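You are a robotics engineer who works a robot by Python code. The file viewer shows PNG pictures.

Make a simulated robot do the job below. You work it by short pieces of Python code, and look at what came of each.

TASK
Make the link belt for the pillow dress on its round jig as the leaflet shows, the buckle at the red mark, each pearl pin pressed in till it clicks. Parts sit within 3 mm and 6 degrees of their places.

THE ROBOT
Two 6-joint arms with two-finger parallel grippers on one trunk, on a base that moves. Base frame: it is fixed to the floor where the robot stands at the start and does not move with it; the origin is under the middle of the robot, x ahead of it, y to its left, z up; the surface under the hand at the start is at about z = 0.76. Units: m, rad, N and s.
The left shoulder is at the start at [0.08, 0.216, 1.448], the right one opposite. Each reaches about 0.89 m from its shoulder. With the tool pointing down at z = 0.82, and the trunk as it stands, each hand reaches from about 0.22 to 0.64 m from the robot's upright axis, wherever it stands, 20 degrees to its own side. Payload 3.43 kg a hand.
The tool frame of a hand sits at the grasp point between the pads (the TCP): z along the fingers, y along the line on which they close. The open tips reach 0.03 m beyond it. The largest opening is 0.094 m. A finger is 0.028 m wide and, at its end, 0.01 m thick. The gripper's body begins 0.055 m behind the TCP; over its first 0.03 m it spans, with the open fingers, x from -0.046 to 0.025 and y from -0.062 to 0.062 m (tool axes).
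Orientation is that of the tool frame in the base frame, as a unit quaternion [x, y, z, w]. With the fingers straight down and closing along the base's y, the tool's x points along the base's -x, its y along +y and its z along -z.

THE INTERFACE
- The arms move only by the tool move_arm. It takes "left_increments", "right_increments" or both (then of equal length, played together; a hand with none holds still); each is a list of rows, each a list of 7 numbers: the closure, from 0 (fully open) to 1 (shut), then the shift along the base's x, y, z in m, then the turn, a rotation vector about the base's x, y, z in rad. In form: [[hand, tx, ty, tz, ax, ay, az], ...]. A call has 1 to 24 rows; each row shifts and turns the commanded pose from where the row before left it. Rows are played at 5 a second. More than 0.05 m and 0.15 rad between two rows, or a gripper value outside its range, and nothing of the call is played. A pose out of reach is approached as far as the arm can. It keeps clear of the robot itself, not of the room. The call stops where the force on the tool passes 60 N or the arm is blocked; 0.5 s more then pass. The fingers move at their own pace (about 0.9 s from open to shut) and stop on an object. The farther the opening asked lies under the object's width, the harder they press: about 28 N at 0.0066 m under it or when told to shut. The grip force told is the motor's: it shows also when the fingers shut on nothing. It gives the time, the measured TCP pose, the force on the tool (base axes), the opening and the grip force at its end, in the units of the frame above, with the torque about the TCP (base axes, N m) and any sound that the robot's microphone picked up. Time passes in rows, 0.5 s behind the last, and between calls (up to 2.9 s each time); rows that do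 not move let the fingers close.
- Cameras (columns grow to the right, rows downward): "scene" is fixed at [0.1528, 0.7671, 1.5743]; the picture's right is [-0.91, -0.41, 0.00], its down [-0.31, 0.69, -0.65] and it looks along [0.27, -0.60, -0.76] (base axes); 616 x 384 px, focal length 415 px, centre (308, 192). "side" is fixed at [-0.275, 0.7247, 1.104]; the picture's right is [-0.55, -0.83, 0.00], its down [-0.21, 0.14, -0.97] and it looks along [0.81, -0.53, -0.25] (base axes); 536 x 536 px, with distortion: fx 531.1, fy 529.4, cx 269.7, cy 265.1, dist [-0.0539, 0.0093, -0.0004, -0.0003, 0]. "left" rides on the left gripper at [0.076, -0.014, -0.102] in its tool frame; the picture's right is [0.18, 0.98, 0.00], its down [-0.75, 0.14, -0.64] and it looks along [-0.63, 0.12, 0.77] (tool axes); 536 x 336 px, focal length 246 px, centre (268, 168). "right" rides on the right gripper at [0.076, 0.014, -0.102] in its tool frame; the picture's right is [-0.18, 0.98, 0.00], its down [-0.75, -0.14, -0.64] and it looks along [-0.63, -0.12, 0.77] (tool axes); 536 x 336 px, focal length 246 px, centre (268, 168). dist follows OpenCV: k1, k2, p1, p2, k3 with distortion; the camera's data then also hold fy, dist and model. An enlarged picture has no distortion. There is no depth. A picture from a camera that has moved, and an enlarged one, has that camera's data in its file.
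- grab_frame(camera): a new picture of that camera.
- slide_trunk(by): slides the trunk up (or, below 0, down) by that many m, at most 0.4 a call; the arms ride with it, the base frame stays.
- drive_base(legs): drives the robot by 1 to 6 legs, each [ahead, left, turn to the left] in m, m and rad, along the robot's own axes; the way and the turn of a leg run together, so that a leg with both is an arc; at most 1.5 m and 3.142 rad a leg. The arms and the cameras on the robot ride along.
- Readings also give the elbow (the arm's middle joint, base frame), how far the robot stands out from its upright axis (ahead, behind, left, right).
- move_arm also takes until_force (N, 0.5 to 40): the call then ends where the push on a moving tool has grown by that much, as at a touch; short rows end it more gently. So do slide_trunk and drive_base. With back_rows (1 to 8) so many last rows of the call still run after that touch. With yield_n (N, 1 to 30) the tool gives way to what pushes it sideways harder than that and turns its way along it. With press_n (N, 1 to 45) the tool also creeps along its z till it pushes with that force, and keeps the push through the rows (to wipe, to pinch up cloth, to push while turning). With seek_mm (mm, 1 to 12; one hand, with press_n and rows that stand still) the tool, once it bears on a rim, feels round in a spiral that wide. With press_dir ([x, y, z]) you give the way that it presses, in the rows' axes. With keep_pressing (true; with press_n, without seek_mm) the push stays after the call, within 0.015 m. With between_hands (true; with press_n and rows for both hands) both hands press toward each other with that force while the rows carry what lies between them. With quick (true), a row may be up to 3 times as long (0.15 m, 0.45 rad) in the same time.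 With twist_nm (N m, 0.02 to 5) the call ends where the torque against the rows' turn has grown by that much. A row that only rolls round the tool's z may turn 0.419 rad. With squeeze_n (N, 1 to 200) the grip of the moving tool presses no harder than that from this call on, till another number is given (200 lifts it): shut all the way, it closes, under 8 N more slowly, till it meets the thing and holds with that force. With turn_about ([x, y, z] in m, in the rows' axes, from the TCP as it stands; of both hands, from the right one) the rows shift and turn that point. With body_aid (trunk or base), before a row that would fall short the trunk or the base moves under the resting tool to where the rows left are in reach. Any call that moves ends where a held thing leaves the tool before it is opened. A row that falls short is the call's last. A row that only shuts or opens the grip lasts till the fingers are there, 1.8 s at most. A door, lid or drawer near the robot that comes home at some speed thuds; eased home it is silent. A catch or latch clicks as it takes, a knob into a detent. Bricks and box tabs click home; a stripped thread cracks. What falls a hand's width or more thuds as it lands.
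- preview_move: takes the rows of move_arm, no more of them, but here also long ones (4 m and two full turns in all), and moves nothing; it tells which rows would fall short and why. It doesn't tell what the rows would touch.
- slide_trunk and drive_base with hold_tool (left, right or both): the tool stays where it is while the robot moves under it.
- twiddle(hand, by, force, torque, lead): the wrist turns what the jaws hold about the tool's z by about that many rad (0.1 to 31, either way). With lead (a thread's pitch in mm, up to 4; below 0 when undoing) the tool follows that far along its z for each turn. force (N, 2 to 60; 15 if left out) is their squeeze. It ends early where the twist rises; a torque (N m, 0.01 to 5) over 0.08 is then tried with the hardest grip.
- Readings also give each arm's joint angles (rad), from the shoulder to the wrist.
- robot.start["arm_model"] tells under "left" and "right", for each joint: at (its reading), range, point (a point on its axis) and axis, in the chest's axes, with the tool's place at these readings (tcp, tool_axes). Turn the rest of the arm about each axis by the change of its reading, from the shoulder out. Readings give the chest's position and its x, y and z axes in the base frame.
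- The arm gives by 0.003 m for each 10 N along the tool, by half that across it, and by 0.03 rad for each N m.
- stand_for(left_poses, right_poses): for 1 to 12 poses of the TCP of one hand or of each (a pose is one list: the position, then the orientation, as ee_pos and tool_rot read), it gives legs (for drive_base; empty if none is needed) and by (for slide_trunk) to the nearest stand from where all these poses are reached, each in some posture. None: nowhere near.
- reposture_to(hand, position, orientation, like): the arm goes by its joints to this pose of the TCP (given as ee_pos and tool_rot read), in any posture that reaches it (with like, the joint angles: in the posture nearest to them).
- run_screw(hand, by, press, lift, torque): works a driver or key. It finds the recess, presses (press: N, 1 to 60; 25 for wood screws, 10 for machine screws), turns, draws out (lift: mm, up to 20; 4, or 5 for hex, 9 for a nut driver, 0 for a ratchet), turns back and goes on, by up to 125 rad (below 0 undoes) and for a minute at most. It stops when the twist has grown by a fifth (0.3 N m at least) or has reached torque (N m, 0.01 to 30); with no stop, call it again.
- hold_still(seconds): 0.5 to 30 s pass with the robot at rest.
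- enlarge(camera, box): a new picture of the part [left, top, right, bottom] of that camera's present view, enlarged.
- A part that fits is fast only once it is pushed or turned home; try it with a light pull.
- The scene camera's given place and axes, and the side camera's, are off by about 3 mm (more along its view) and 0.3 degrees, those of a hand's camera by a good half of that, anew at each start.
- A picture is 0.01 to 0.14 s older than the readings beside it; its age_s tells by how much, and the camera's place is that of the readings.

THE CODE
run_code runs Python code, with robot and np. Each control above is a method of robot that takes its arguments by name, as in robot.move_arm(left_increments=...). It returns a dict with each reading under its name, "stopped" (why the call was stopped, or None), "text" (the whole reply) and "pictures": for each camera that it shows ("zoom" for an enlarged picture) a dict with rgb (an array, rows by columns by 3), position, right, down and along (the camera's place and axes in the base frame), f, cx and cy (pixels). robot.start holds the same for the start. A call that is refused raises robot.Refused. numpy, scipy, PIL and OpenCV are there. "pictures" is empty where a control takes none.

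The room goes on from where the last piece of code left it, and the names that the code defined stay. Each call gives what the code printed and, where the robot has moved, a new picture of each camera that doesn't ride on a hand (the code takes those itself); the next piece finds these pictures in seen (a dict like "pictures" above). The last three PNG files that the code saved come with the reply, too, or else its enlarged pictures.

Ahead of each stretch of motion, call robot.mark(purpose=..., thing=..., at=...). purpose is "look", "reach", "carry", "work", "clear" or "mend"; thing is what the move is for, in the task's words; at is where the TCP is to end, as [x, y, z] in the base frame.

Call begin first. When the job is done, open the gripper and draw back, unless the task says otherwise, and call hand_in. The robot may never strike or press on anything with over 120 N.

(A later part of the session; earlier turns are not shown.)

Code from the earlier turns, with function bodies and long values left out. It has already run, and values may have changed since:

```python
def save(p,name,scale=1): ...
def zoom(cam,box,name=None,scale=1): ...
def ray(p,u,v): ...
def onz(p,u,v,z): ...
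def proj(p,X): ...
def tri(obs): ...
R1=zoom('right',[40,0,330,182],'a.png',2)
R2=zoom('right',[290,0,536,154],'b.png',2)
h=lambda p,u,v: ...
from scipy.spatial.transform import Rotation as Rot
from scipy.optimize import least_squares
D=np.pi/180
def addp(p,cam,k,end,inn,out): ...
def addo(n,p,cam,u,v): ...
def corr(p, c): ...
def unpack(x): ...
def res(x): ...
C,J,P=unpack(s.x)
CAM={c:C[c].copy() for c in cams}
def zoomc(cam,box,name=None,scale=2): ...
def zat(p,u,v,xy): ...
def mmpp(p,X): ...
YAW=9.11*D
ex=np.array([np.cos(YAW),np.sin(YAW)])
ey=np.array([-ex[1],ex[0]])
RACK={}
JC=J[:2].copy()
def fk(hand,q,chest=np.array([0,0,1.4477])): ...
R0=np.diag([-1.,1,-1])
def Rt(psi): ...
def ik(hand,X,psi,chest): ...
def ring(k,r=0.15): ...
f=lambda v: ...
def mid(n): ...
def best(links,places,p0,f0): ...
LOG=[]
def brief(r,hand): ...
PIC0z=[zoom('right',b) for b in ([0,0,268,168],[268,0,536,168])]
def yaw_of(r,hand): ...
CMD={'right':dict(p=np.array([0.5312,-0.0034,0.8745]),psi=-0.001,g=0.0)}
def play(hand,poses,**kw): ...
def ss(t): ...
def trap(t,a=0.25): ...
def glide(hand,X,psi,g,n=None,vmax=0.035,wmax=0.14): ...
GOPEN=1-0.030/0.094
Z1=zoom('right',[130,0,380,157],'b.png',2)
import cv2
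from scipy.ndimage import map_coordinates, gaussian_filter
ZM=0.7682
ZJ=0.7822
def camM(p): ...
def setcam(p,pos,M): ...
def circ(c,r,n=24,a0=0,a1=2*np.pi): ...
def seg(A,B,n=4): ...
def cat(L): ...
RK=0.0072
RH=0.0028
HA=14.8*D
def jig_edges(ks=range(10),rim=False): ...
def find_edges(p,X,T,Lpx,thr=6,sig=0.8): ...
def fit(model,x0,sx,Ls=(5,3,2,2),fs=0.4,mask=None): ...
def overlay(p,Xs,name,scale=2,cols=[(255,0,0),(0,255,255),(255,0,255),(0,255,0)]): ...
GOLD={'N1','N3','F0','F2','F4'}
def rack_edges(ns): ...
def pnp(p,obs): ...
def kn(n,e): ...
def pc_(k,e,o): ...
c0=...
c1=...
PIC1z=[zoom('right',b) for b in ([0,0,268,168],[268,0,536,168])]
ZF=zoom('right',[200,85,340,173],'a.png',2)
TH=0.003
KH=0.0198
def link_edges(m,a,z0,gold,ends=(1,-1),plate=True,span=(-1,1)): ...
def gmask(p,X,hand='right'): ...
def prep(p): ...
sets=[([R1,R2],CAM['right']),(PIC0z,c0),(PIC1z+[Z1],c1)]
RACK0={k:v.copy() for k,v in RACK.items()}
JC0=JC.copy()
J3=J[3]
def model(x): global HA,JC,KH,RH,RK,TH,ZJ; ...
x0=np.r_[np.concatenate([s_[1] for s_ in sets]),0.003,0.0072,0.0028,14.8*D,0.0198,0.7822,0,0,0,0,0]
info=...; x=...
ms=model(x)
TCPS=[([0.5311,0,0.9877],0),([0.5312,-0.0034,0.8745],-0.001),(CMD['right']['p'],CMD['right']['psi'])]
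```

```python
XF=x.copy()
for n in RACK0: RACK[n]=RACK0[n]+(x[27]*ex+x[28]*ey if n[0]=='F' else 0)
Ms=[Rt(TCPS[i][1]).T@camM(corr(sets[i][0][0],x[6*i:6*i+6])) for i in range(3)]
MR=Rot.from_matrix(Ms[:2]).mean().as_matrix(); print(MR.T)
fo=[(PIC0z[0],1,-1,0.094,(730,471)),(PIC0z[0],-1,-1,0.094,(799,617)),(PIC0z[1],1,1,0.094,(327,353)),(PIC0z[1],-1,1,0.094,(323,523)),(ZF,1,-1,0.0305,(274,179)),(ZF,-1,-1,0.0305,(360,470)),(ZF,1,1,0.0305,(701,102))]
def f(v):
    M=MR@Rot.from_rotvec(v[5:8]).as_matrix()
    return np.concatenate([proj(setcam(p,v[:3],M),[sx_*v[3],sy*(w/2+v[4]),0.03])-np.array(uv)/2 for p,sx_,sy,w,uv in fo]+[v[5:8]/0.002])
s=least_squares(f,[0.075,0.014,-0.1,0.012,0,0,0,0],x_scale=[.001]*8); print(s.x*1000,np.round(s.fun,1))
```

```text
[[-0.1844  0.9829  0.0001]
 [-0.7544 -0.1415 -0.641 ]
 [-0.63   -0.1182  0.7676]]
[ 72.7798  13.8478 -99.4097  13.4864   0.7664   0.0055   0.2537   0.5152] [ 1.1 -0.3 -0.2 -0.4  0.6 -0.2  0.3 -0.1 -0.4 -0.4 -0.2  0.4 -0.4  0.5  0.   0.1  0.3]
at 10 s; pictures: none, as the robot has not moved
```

```python
MOUNT={'right':(np.array([0.0730,0.0137,-0.0996]),MR)}
OFF={'right':np.zeros(3)}   # true TCP (my map) minus commanded
def tool_from_cam(hand,q):
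    t,M=MOUNT[hand]; R=camM(q)@M.T; return q['position']-R@t,R
def eul(R): return Rot.from_matrix(R@R0.T).as_euler('zyx')
q=corr(PIC1z[0],XF[12:18]); Xt,Rr=tool_from_cam('right',q)
print(Xt,eul(Rr)/D,(Xt-CMD['right']['p'])*1000,'to link',(mid('N2')-Xt[:2])*1000)
OFF['right']=Xt-CMD['right']['p']
ZG=0.816
def grasp_link(n,zg=ZG,shift=np.zeros(2),g0=GOPEN):
    tgt=np.r_[mid(n)+shift,zg]-OFF['right']; c=CMD['right']; p0=c['p'].copy()
    robot.mark(purpose='reach',thing=('buckle' if n=='F2' else 'gold link' if n in GOLD else 'black link'),at=list(map(float,tgt)))
    poses=[(np.r_[p0[:2]+(tgt-p0)[:2]*a,p0[2]+(tgt-p0)[2]*b],c['psi'],g0) for a,b in ((0.7,0.2),(1,0.55),(1,0.85),(1,1))]
    poses+=[(tgt,c['psi'],1.0)]
    return play('right',poses)
r=grasp_link('N2',shift=0.0002*ex)
G1=zoom('right',[170,0,370,126],'a.png',2); save(robot.grab_frame(camera='right')['pictures']['right'],'b.png',2)
```

```text
[ 0.522  -0.0295  0.8533] [-80.8408   0.2181  -0.2398] [-1.9505  0.3081  0.2783] to link [ 1.9505 -0.3081]
t=11.3 pos [0.5255, -0.0301, 0.8159] yaw -80.83 tilt -0.07 0.09 F [0.9, 0.0, 0.4] T [0.01, -0.01, 0.0] w 0.0068 gf 28.1 chest [-0.0022, 0.1853, 1.3354] stop=None {"right joints allow a turn about the tool's z of": [1.571, -4.363]}
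   read-cmd mm [-0.6176 -0.0445  0.1783]
at 11 s; pictures: scene, side, a.png, b.png
```

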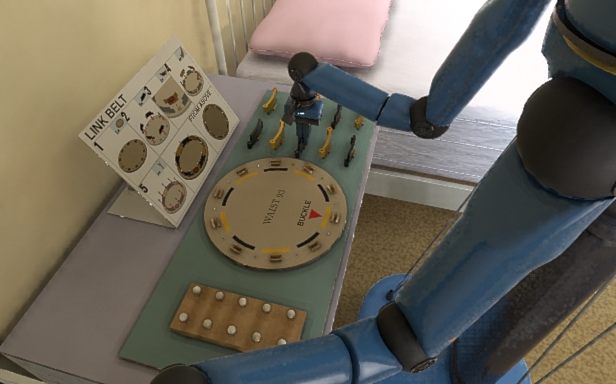

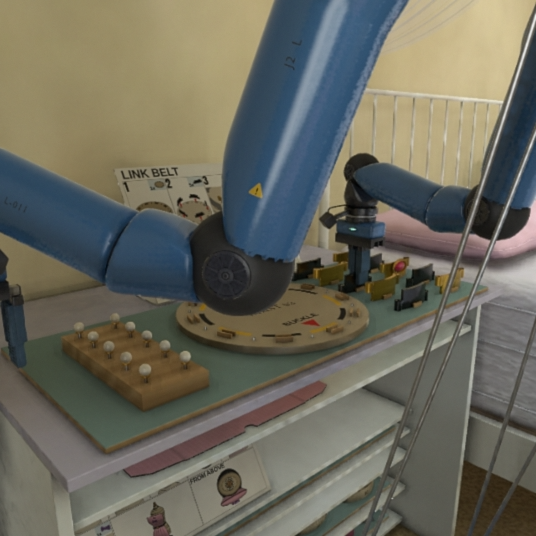

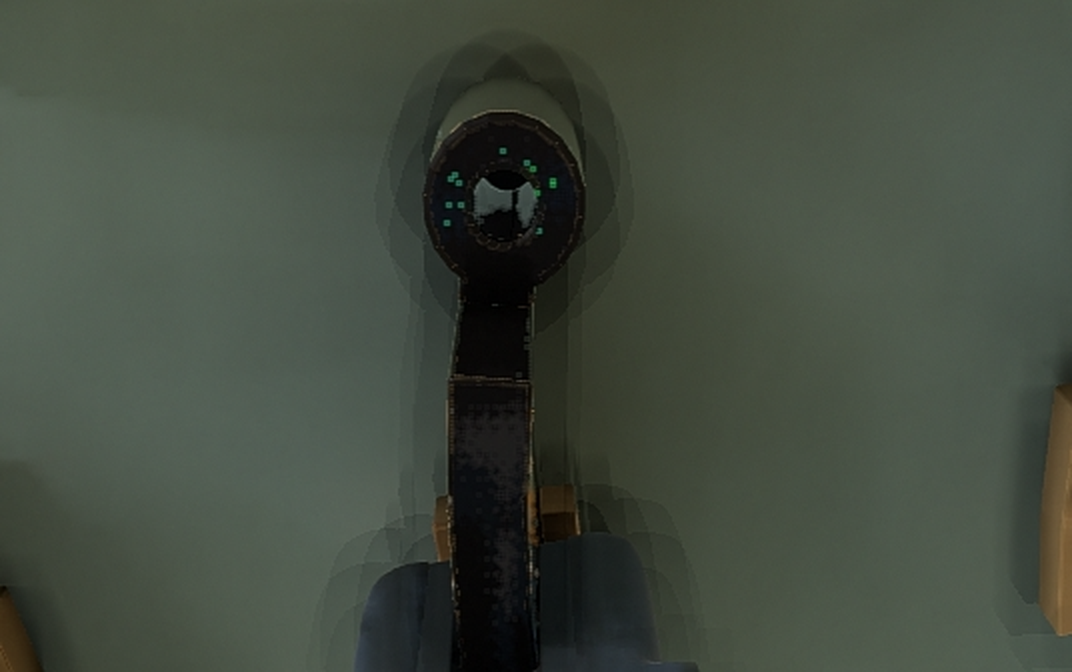

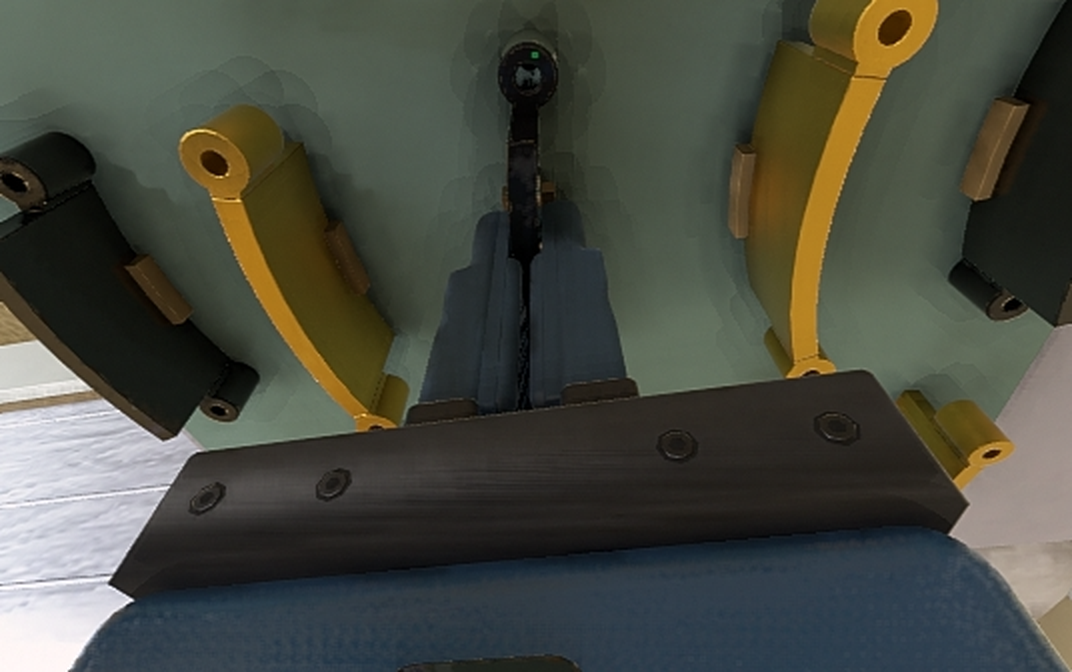

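```python
def shots(hand,boxes=([0,0,268,168],[268,0,536,168],[134,0,402,168])):
    out=[]
    for b in boxes:
        p=zoom(hand,list(b)); p['hand']=hand; out.append(prep(p))
    return out
def nominal_cam(hand,p):
    c=CMD[hand]; R=Rt(c['psi']); t,M=MOUNT[hand]
    return setcam(p,c['p']+OFF[hand]+R@t,R@M)
def locate(hand,pics,X,T,excl=None,Ls=(7,4,2,2),name=None,srot=0.003):
    base=[nominal_cam(hand,p) for p in pics]
    def mk(p,X_):
        m=gmask(p,X_)
        if excl is not None: m&=~excl(p,X_)
        return m
    x,info=fit(lambda x:[(corr(b,x),X,T) for b in base],np.zeros(6),[.002,.002,.002,srot,srot,srot],Ls=Ls,mask=mk)
    qs=[corr(b,x) for b in base]; Xt,Rr=tool_from_cam(hand,qs[0]); c=CMD[hand]
    e=eul(Rr); dy=(e[0]-c['psi']+np.pi)%(2*np.pi)-np.pi
    print('locate: tcp',Xt,'off mm',np.round((Xt-c['p'])*1000,2),'dyaw %.2f tilt %.2f %.2f'%(dy/D,e[1]/D,e[2]/D),'n %d inl %d med %.2f'%(info['n'],info['inl'],info['med']),'sd',np.round(info['sd'][:3]*1000,2))
    return Xt,Rr,qs
def link_local(gold,side):
    """edges of a link in a frame like the tool's at the nominal grip: origin plate middle at its bottom, z down; side=+1: hollow side toward tool +y"""
    X,T=link_edges([0,0],side*90*D,0,gold,ends=(-side,),span=((-1,-0.45) if side>0 else (0.45,1)))
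    F=np.diag([1.,-1,-1]); return X@F,T@F
def held(pics,gold,side,x0=(0,0,0.0478,0,0,0),sx=(.002,.001,.0007,.01,.01,.02),hand='right',name=None,Ls=(10,5,3,2)):
    t,M=MOUNT[hand]; base=[setcam(p,t,M) for p in pics]; X,T=link_local(gold,side)
    def md(x):
        R=Rot.from_rotvec(x[3:]).as_matrix(); piv=np.array([0,0,-0.03])
        return [(b,(X-piv)@R.T+piv+x[:3],T@R.T) for b in base]
    x,info=fit(md,x0,sx,Ls=Ls)
    print('held: mm',np.round(x[:3]*1000,2),'deg',np.round(x[3:]/D,2),'n %d inl %d med %.2f'%(info['n'],info['inl'],info['med']),'sd',np.round(info['sd'][:3]*1000,2),np.round(info['sd'][3:]/D,2))
    if name: m=md(x)[0]; overlay(m[0],[m[1]],name)
    return x
pics=shots('right')
Xt,Rr,qs=locate('right',pics,*rack_edges(['N0','N1','N3','N4','F4']))
prep(G1); hx=held([G1],False,1,name='a.png')
def carry(hand,X,psi,g,zc,zfree0,zfree1=None,vmax=0.04,wmax=0.145,n_up=None,gs=None):
    """up to zfree0 upright, arc over zc, down onto X"""
    c=CMD[hand]; p0=c['p'].copy(); X=np.array(X,float); dist=np.linalg.norm((X-p0)[:2]); dpsi=psi-c['psi']
    nh=int(max(4,np.ceil(max(dist/vmax/0.75,abs(dpsi)/wmax/0.85))))
    poses=[]; h=zfree0-p0[2]
    if h>0.002:
        for a in ((0.2,0.6,1.0) if h>0.025 else (0.4,1.0) if h>0.012 else (1.0,)): poses.append((p0+[0,0,h*a],c['psi'],g))
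    z0=max(zfree0,p0[2]); zf=X[2] if zfree1 is None else max(zfree1,X[2])
    for i in range(1,nh+1):
        t=i/nh; z=z0+(zc-z0)*min(1,i/2) if t<=0.5 else zc+(zf-zc)*float(ss((i-(nh-3))/3))
        poses.append((np.r_[p0[:2]+(X-p0)[:2]*trap(t),z],c['psi']+dpsi*float(trap(t,0.15)),g))
    h=zf-X[2]
    if h>0.001:
        for a in ((0.45,0.82,1.0) if h>0.025 else (0.65,1.0) if h>0.008 else (1.0,)): poses.append((X+[0,0,h*(1-a)],psi,g))
    return poses
def playall(hand,poses,**kw):
    while poses:
        n=len(poses) if len(poses)<=24 else (len(poses)+1)//2 if len(poses)>28 else 24
        r=play(hand,poses[:n],**kw); poses=poses[n:]
        if r['stopped']: break
    return r
ps_=carry('right',np.r_[ring(3),0.844]-OFF['right'],YAW+18*D,1.0,0.882,0.864,0.86)
for a in ps_: print(a[0],round(a[1]/D,1))
```

```text
locate: tcp [ 0.5246 -0.0297  0.8162] off mm [-1.5   0.4   0.49] dyaw 0.10 tilt 0.05 -0.23 n 178 inl 154 med 0.20 sd [0.09 0.1  0.03]
held: mm [ 0.1  -0.57 47.79] deg [ 0.1  -1.27  0.02] n 73 inl 67 med 0.20 sd [0.08 0.1  0.42] [0.15 0.23 0.14]
[ 0.5261 -0.0301  0.8254] -80.9
[ 0.5261 -0.0301  0.8447] -80.9
[ 0.5261 -0.0301  0.864 ] -80.9
[ 0.5265 -0.0289  0.873 ] -79.2
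[ 0.5275 -0.0255  0.882 ] -74.3
[ 0.5293 -0.0198  0.882 ] -66.6
[ 0.5318 -0.0118  0.882 ] -58.7
[ 0.5347 -0.0027  0.882 ] -50.7
[0.5376 0.0064 0.882 ] -42.8
[0.5404 0.0155 0.882 ] -34.8
[0.5433 0.0246 0.882 ] -26.9
[0.5462 0.0338 0.882 ] -18.9
[0.549  0.0429 0.882 ] -11.0
[0.5519 0.052  0.882 ] -3.1
[0.5547 0.0611 0.882 ] 4.9
[0.5572 0.0691 0.882 ] 12.8
[0.559  0.0748 0.8763] 20.5
[0.5601 0.0782 0.8657] 25.5
[0.5605 0.0794 0.86  ] 27.1
[0.5605 0.0794 0.8494] 27.1
[0.5605 0.0794 0.8437] 27.1
at 11 s; pictures: a.png
```

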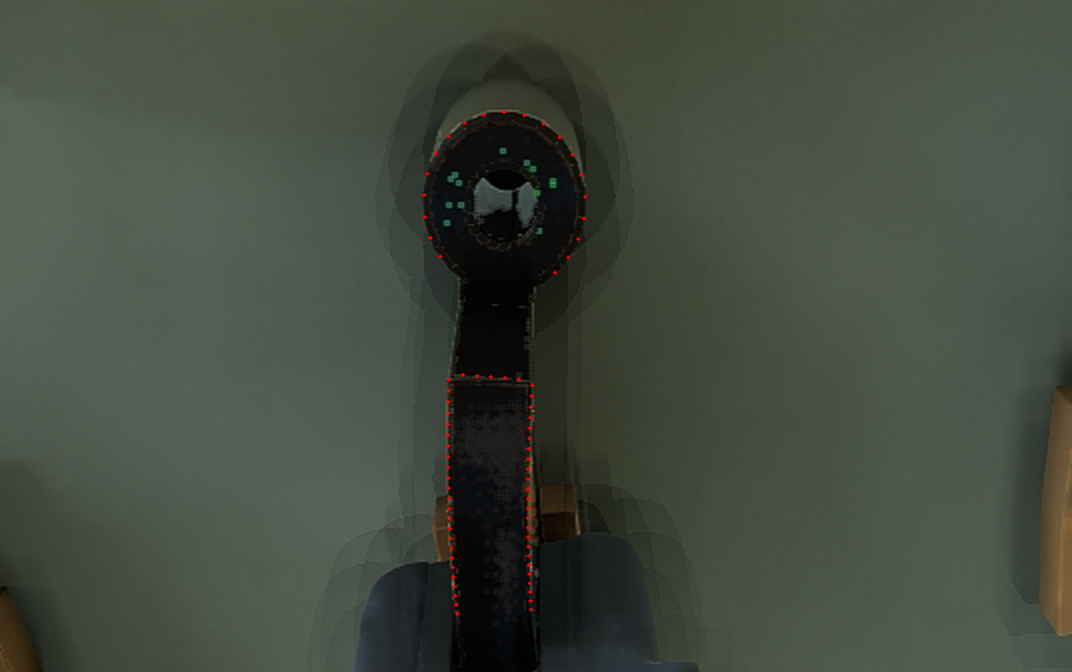

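```python
OFF['right']=Xt-CMD['right']['p']
tgt=np.r_[ring(3),0.844]-OFF['right']
robot.mark(purpose='carry',thing='black link',at=[*map(float,tgt[:2]),0.83])
r=playall('right',carry('right',tgt,YAW+18*D,1.0,0.882,0.864,0.86))
pics=shots('right'); G1=prep(zoom('right',[170,0,370,126]))
Xt,Rr,qs=locate('right',pics,*jig_edges())
hx=held([G1],False,1,sx=(.002,.001,.0005,.003,.003,.02),name='a.png')
overlay(qs[2],[jig_edges()[0]],'b.png'); save(robot.grab_frame(camera='right')['pictures']['right'],'c.png',2)
```

```text
t=15.9 pos [0.5589, 0.0791, 0.8431] yaw 27.07 tilt -0.19 -0.31 F [0.3, -0.8, -0.6] T [0.0, -0.02, 0.03] w 0.0068 gf 28.0 chest [-0.0024, 0.1852, 1.3354] stop=None {"right joints allow a turn about the tool's z of": [3.142, -2.618]}
   read-cmd mm [-1.1046 -0.1679 -0.4147]
locate: tcp [0.5574 0.079  0.8429] off mm [-2.56 -0.24 -0.65] dyaw 0.01 tilt -0.40 0.24 n 119 inl 75 med 0.38 sd [1.04 1.41 0.27]
held: mm [ 0.12 -0.59 47.61] deg [ 0.15 -0.72  0.07] n 73 inl 70 med 0.14 sd [0.07 0.09 0.36] [0.14 0.22 0.13]
at 16 s; pictures: scene, side, a.png, b.png, c.png
```

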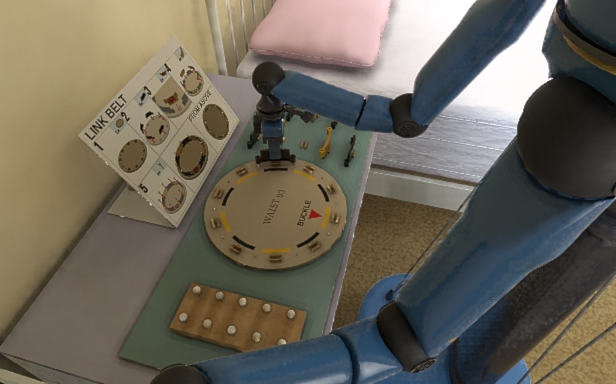

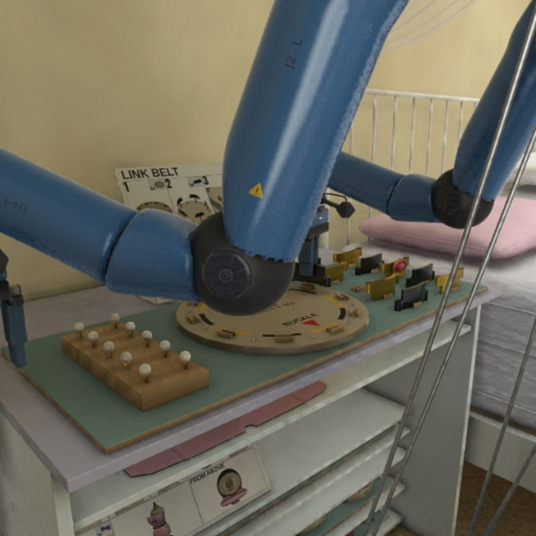

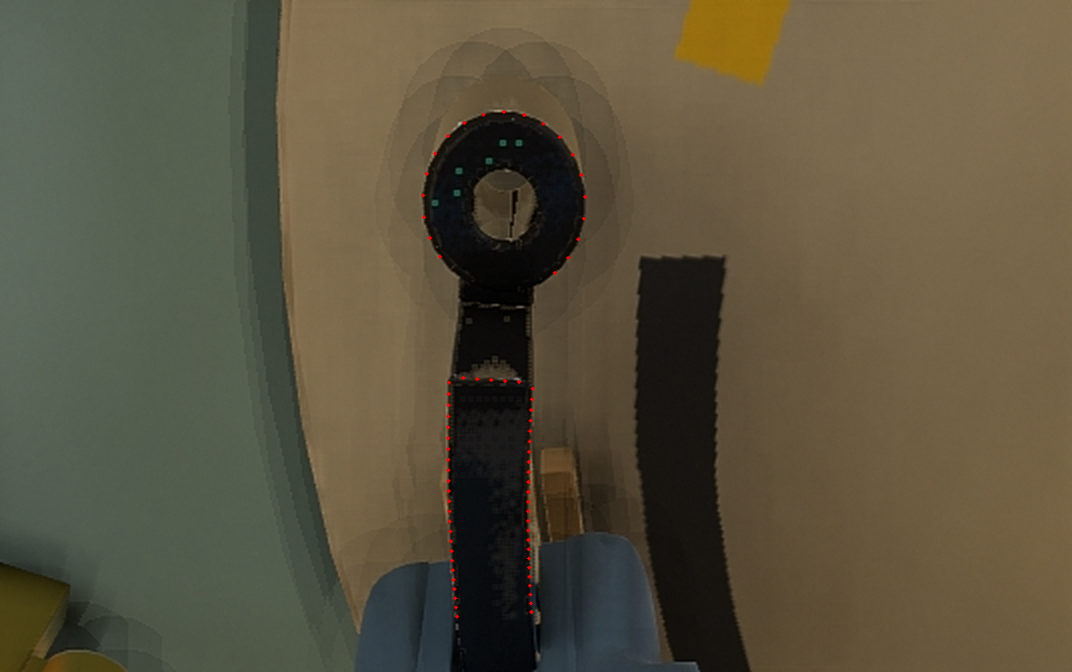

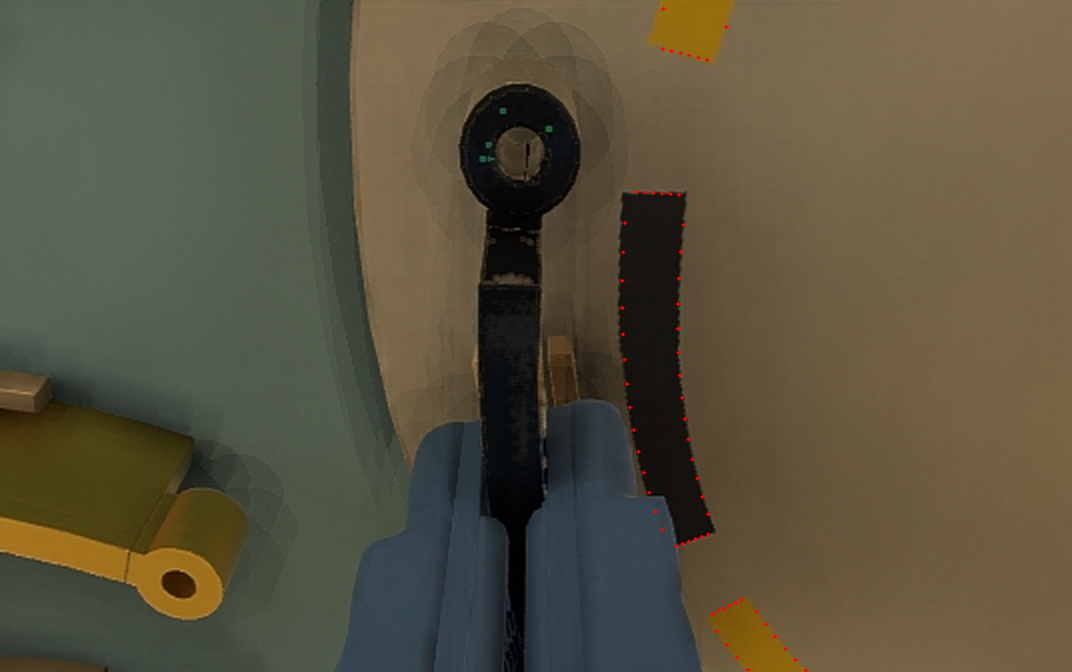

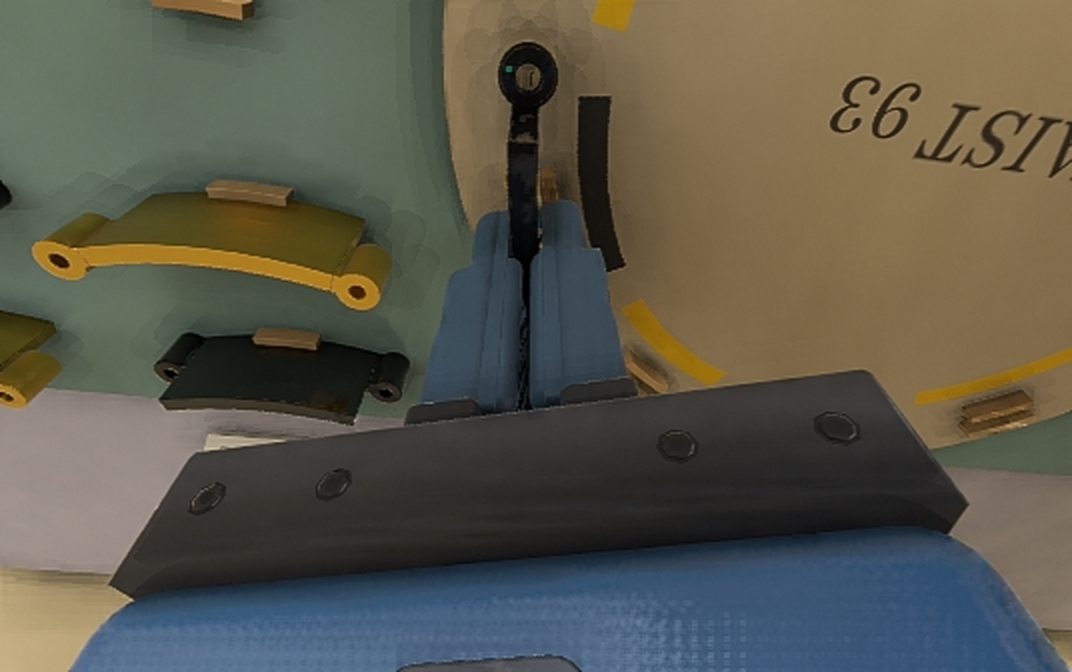

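```python
def shots(hand,boxes=([0,0,268,168],[268,0,536,168],[134,0,402,168])):
    out=[]
    for b in boxes:
        p=zoom(hand,list(b)); p['hand']=hand; out.append(prep(p))
    p=dict(robot.grab_frame(camera=hand)['pictures'][hand]); p['hand']=hand; out.append(prep(p))
    return out
def link_pts(Xt,Rr,hx,side):
    R=Rot.from_rotvec(hx[3:]).as_matrix(); piv=np.array([0,0,-0.03])
    L=np.array([[0.04635,side*0.00734,0],[-0.04635,side*0.00734,0],[0,0,0]])
    return ((L-piv)@R.T+piv+hx[:3])@Rr.T+Xt
def link_err(Xt,Rr,hx,side,k):
    W=link_pts(Xt,Rr,hx,side); tg=np.array([ring(k-0.5*side),ring(k+0.5*side),ring(k)])
    a=J[3]+k*36*D; er=np.array([np.cos(a),np.sin(a)]); et=np.array([-er[1],er[0]])
    e=W[:,:2]-tg
    v=W[0,:2]-W[1,:2]; u=tg[0]-tg[1]; dy=np.arctan2(v[0]*u[1]-v[1]*u[0],v@u)
    print('err mm (radial,tang) near %s far %s mid %s ; turn needed %.2f deg; bottom z %s'%(*[np.round([x@er*1000,x@et*1000],2) for x in e],dy/D,np.round(W[:,2],4)))
    return -e[2],dy,W
pics=shots('right')
for sr in (0.003,0.001):
  for E in (jig_edges(),cat([jig_edges(),rack_edges(['N3','N4','F4'])])):
    Xt,Rr,qs=locate('right',pics,*E,srot=sr); d,dy,W=link_err(Xt,Rr,hx,1,3)
overlay(qs[3],[E[0]],'a.png')
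V=zoomc('scene',[250,140,302,172],'b.png')
```

```text
locate: tcp [0.5573 0.0794 0.8429] off mm [-2.75  0.15 -0.57] dyaw 0.02 tilt -0.61 -0.08 n 198 inl 147 med 0.28 sd [0.29 1.17 0.19]
err mm (radial,tang) near [ 0.61 -0.54] far [ 0.63 -0.56] mid [ 0.61 -0.55] ; turn needed 0.01 deg; bottom z [0.7943 0.7963 0.7953]
locate: tcp [0.5575 0.0797 0.843 ] off mm [-2.48  0.41 -0.54] dyaw -0.07 tilt -0.31 -0.15 n 558 inl 488 med 0.19 sd [0.09 0.18 0.05]
err mm (radial,tang) near [ 0.36 -0.42] far [ 0.53 -0.43] mid [ 0.44 -0.44] ; turn needed 0.10 deg; bottom z [0.7946 0.7961 0.7954]
locate: tcp [0.5577 0.0793 0.8435] off mm [-2.32  0.05 -0.01] dyaw 0.06 tilt -0.09 -0.14 n 196 inl 154 med 0.25 sd [0.18 0.46 0.16]
err mm (radial,tang) near [ 0.76 -0.62] far [ 0.72 -0.63] mid [ 0.74 -0.62] ; turn needed -0.02 deg; bottom z [0.7953 0.7965 0.7959]
locate: tcp [0.5575 0.0797 0.843 ] off mm [-2.47  0.41 -0.53] dyaw -0.07 tilt -0.30 -0.15 n 558 inl 488 med 0.19 sd [0.09 0.19 0.05]
err mm (radial,tang) near [ 0.36 -0.42] far [ 0.53 -0.43] mid [ 0.44 -0.44] ; turn needed 0.10 deg; bottom z [0.7946 0.7961 0.7954]
at 16 s; pictures: a.png, b.png
```

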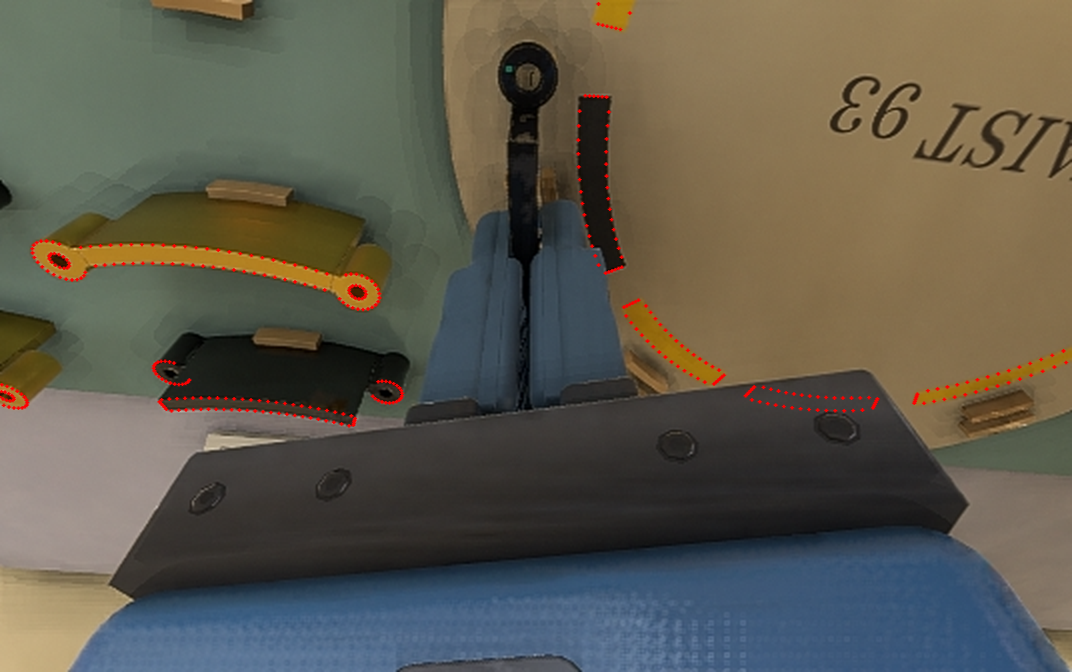

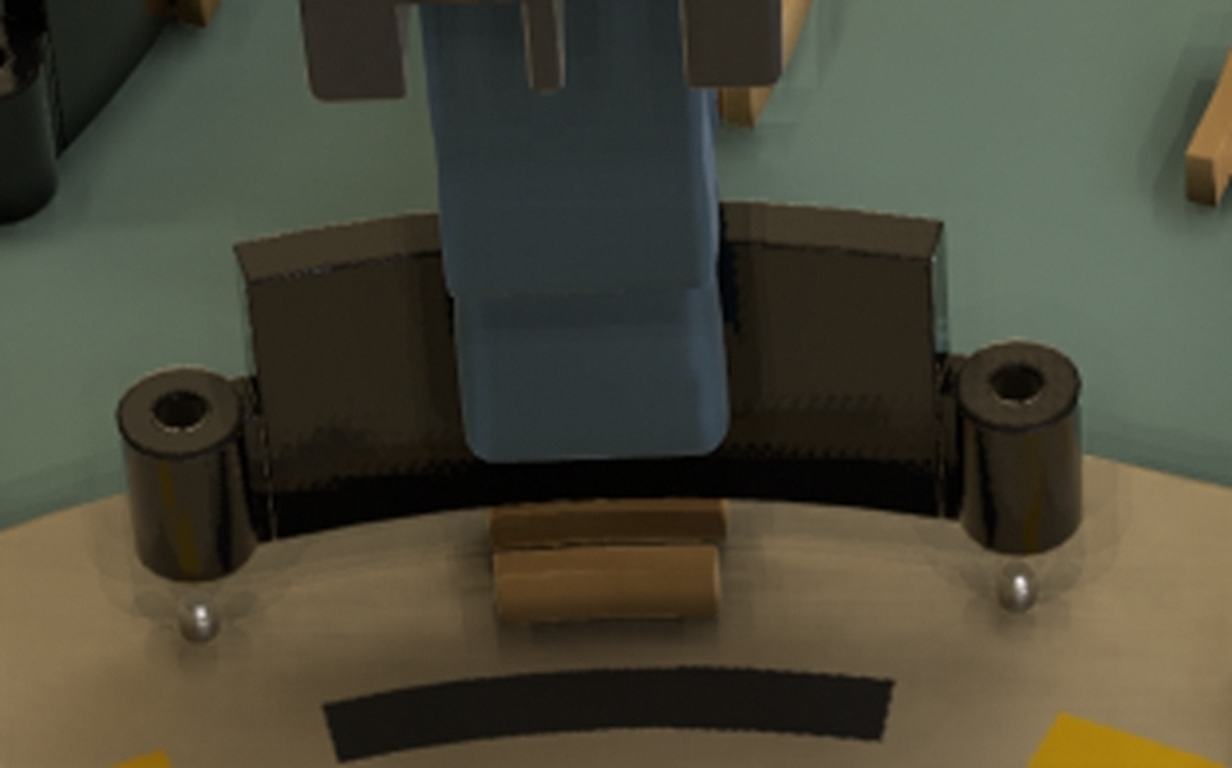

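```python
def lower(hand,d,dy,dz,force=7,step=0.003,thing='black link',purpose='carry'):
    c=CMD[hand]; p0=c['p'].copy(); n=int(np.ceil(dz/step))+1
    zs=np.minimum(1,np.cumsum([0.6]+[1]*(n-2)+[0.5])/(n-0.9))
    robot.mark(purpose=purpose,thing=thing,at=list(map(float,p0+np.r_[d,-dz])))
    return play(hand,[(p0+np.r_[d,-dz*a],c['psi']+dy,c['g']) for a in zs],until_force=force)
OFF['right']=Xt-CMD['right']['p']
r=lower('right',d,dy,W[2,2]-ZJ+0.001)
pics=shots('right'); G1=prep(zoom('right',[170,0,370,126]))
Xt,Rr,qs=locate('right',pics,*cat([jig_edges(),rack_edges(['N3','N4','F4'])]),srot=0.002)
hx=held([G1],False,1,sx=(.002,.001,.0005,.003,.003,.02),name='a.png'); link_err(Xt,Rr,hx,1,3)
V=zoomc('scene',[250,140,302,172],'b.png')
```

```text
t=17.4 pos [0.5613, 0.08, 0.8364] yaw 27.07 tilt 0.06 -0.25 F [-0.2, 0.1, -0.3] T [-0.02, 0.01, 0.01] w 0.0068 gf 27.9 chest [-0.0007, 0.1868, 1.3351] stop=stopped in row 5 (right hand): the force on the tool changed by as much as was asked; the commanded pose now lies on the row's line, as far along as the tool got {"right joints allow a turn about the tool's z of": [3.142, -2.618], 'stopped in row 5 (right hand)': "the force on the tool changed by as much as was asked; the commanded pose now lies on the row's line, as far along as the tool got"}
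   read-cmd mm [1.1053 0.1377 7.1179]
    stopped in row 5 (right hand): the force on the tool changed by as much as was asked; the commanded pose now lies on the row's line, as far along as the tool got
locate: tcp [0.5591 0.0809 0.8301] off mm [-1.07  1.07  0.82] dyaw -1.79 tilt -0.13 -0.45 n 222 inl 153 med 0.37 sd [0.22 0.31 0.11]
held: mm [ 0.1  -0.52 47.65] deg [ 0.05 -0.77 -0.05] n 72 inl 69 med 0.15 sd [0.07 0.09 0.35] [0.14 0.21 0.14]
err mm (radial,tang) near [-1.2   1.58] far [1.39 1.53] mid [0.09 1.35] ; turn needed 1.60 deg; bottom z [0.7818 0.783  0.7825]
at 17 s; pictures: scene, side, a.png, b.png
```

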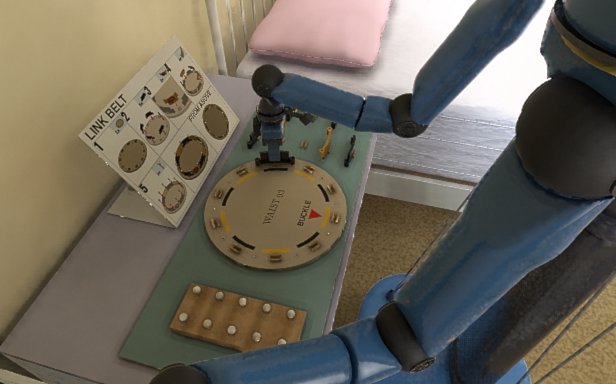

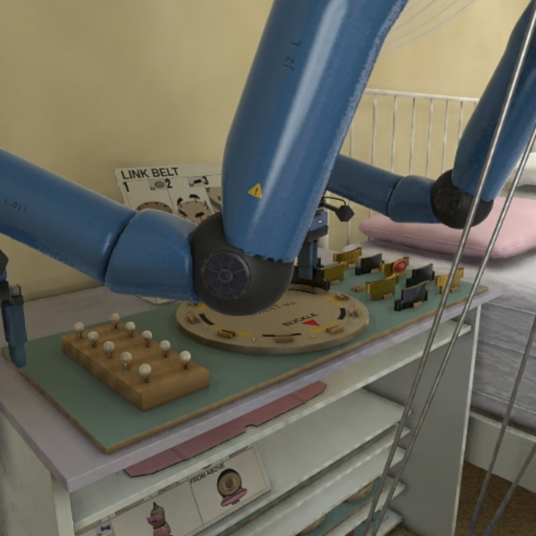

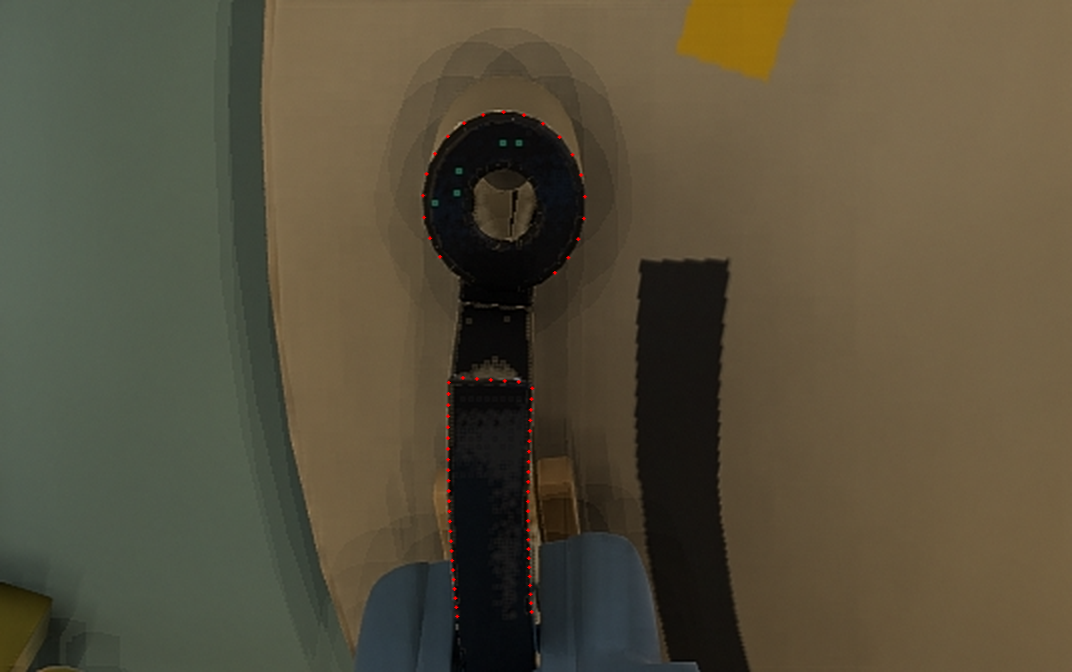

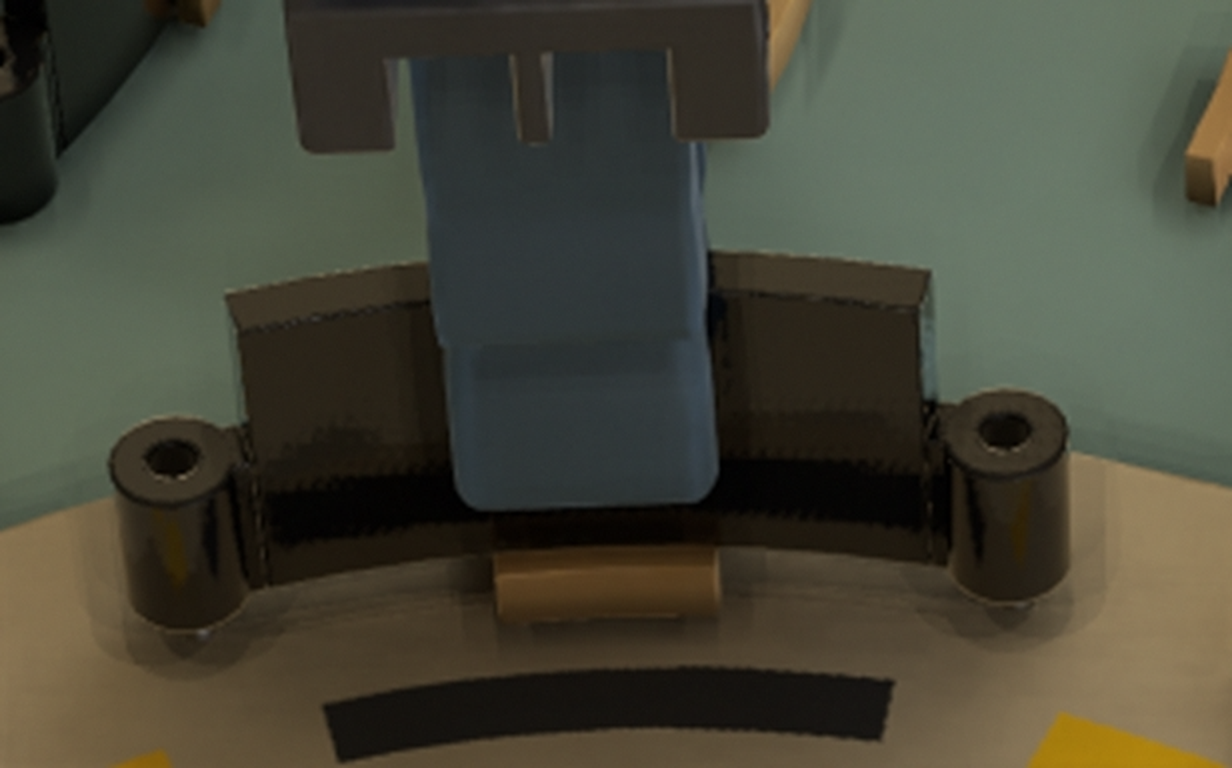

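```python
for q_ in LOG[-3:]: print(q_['clock'],q_['chest position'],q_['chest axes'],q_['robot x, y, heading'],q_['right_joint angles'],q_['right_ee_pos'],q_['trunk travel left (down, up)'])
print(pics[0]['position'])
CMD['right']['p'][2]=0.8364
Xt,Rr,qs=locate('right',pics,*cat([jig_edges(),rack_edges(['N3','N4','F4'])]),srot=0.002)
d,dy,W=link_err(Xt,Rr,hx,1,3); overlay(qs[3],[E[0]],'a.png')
V2=zoomc('side',[288,255,338,305],'b.png')
```

```text
11.3 [-0.0022, 0.1853, 1.3354] [[0.988, 0.1547, -0.0004], [-0.1547, 0.988, 0.0], [0.0004, 0.0001, 1.0]] [0.0004, 0.1844, 0.15] [0.195, 0.173, 0.0, 1.63, 0.0, -1.801, 1.37] [0.5255, -0.0301, 0.8159] [-0.667, 0.173]
15.9 [-0.0024, 0.1852, 1.3354] [[0.988, 0.1547, -0.0002], [-0.1547, 0.988, 0.0], [0.0002, 0.0, 1.0]] [0.0004, 0.1844, 0.15] [-0.052, 0.3, 0.0, 1.536, -0.005, -1.836, -0.265] [0.5589, 0.0791, 0.8431] [-0.667, 0.173]
17.4 [-0.0007, 0.1868, 1.3351] [[0.9879, 0.1548, -0.0007], [-0.1548, 0.9879, -0.0001], [0.0007, 0.0002, 1.0]] [0.0005, 0.1844, 0.15] [-0.052, 0.3, 0.0, 1.518, -0.003, -1.819, -0.265] [0.5613, 0.08, 0.8364] [-0.667, 0.173]
[0.4837 0.0576 0.9385]
locate: tcp [0.5588 0.0804 0.8365] off mm [-1.43  0.51  0.08] dyaw -0.18 tilt -0.24 -0.08 n 512 inl 444 med 0.20 sd [0.08 0.23 0.05]
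err mm (radial,tang) near [0.19 1.  ] far [0.18 0.99] mid [0.18 1.  ] ; turn needed -0.01 deg; bottom z [0.788  0.7896 0.7888]
at 17 s; pictures: a.png, b.png
```

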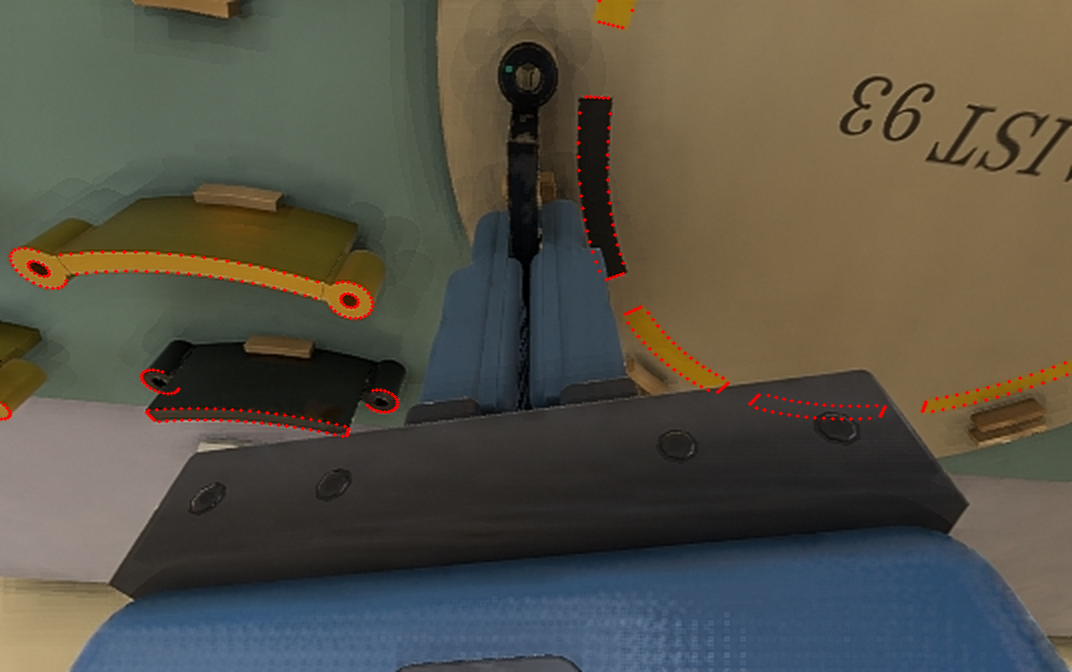

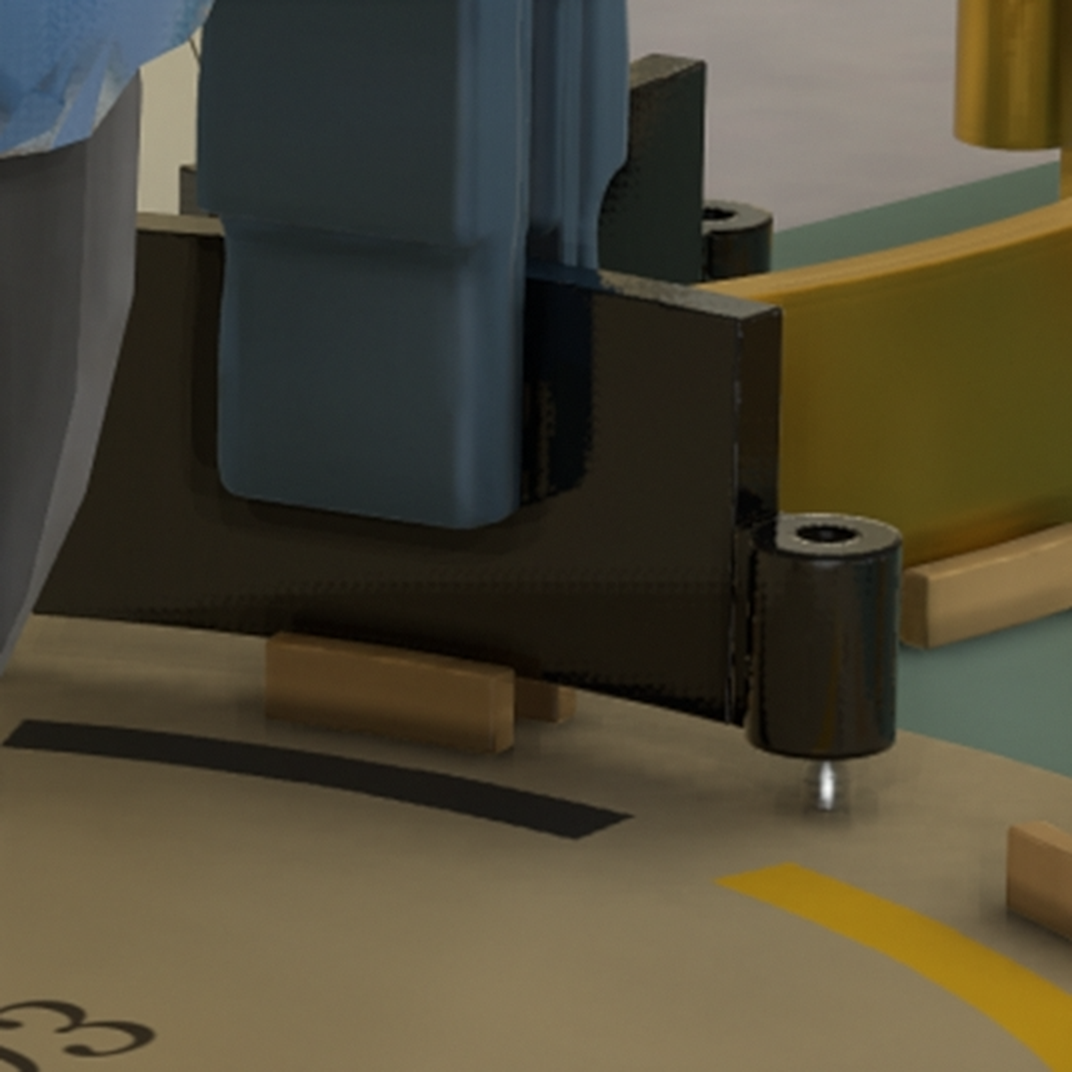

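```python
OFF['right']=Xt-CMD['right']['p']
r=lower('right',d,dy,W[2,2]-ZJ+0.001,force=14,step=0.002)
def recheck(k,gold,side,E,name='a.png',x0=None):
    global pics,G1,Xt,Rr,qs,hx
    pics=shots('right'); G1=prep(zoom('right',[170,0,370,126]))
    Xt,Rr,qs=locate('right',pics,*E,srot=0.002)
    hx=held([G1],gold,side,x0=(0,0,0.0478,0,0,0) if x0 is None else x0,sx=(.002,.001,.0005,.002,.002,.02),name=name)
    return link_err(Xt,Rr,hx,side,k)
if r['stopped']: CMD['right']['p'][2]=r['right_ee_pos'][2]
d,dy,W=recheck(3,False,1,E)
V2=zoomc('side',[288,255,338,305],'b.png'); V=zoomc('scene',[250,140,302,172],'c.png')
print(r['right_joint angles'],r['chest axes'])
```

```text
t=18.8 pos [0.5589, 0.0797, 0.831] yaw 27.07 tilt -0.19 -0.31 F [2.4, 0.1, 0.4] T [0.01, -0.09, 0.04] w 0.0068 gf 27.6 chest [-0.0034, 0.1874, 1.3351] stop=None {"right joints allow a turn about the tool's z of": [3.142, -2.618]}
   read-cmd mm [-0.3233  0.1266  2.2855]
locate: tcp [0.5574 0.0798 0.83  ] off mm [-1.8   0.19  1.25] dyaw -0.12 tilt -0.60 -0.08 n 459 inl 404 med 0.20 sd [0.09 0.23 0.06]
held: mm [ 0.08 -0.52 47.77] deg [ 0.03 -0.72 -0.08] n 73 inl 69 med 0.15 sd [0.06 0.08 0.33] [0.12 0.2  0.12]
err mm (radial,tang) near [ 0.32 -0.21] far [ 0.17 -0.24] mid [ 0.24 -0.21] ; turn needed -0.09 deg; bottom z [0.7812 0.7831 0.7822]
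[-0.052, 0.293, 0.0, 1.506, -0.003, -1.796, -0.265] [[0.9879, 0.1548, -0.0003], [-0.1548, 0.9879, -0.0001], [0.0003, 0.0002, 1.0]]
at 19 s; pictures: scene, side, a.png, b.png, c.png
```

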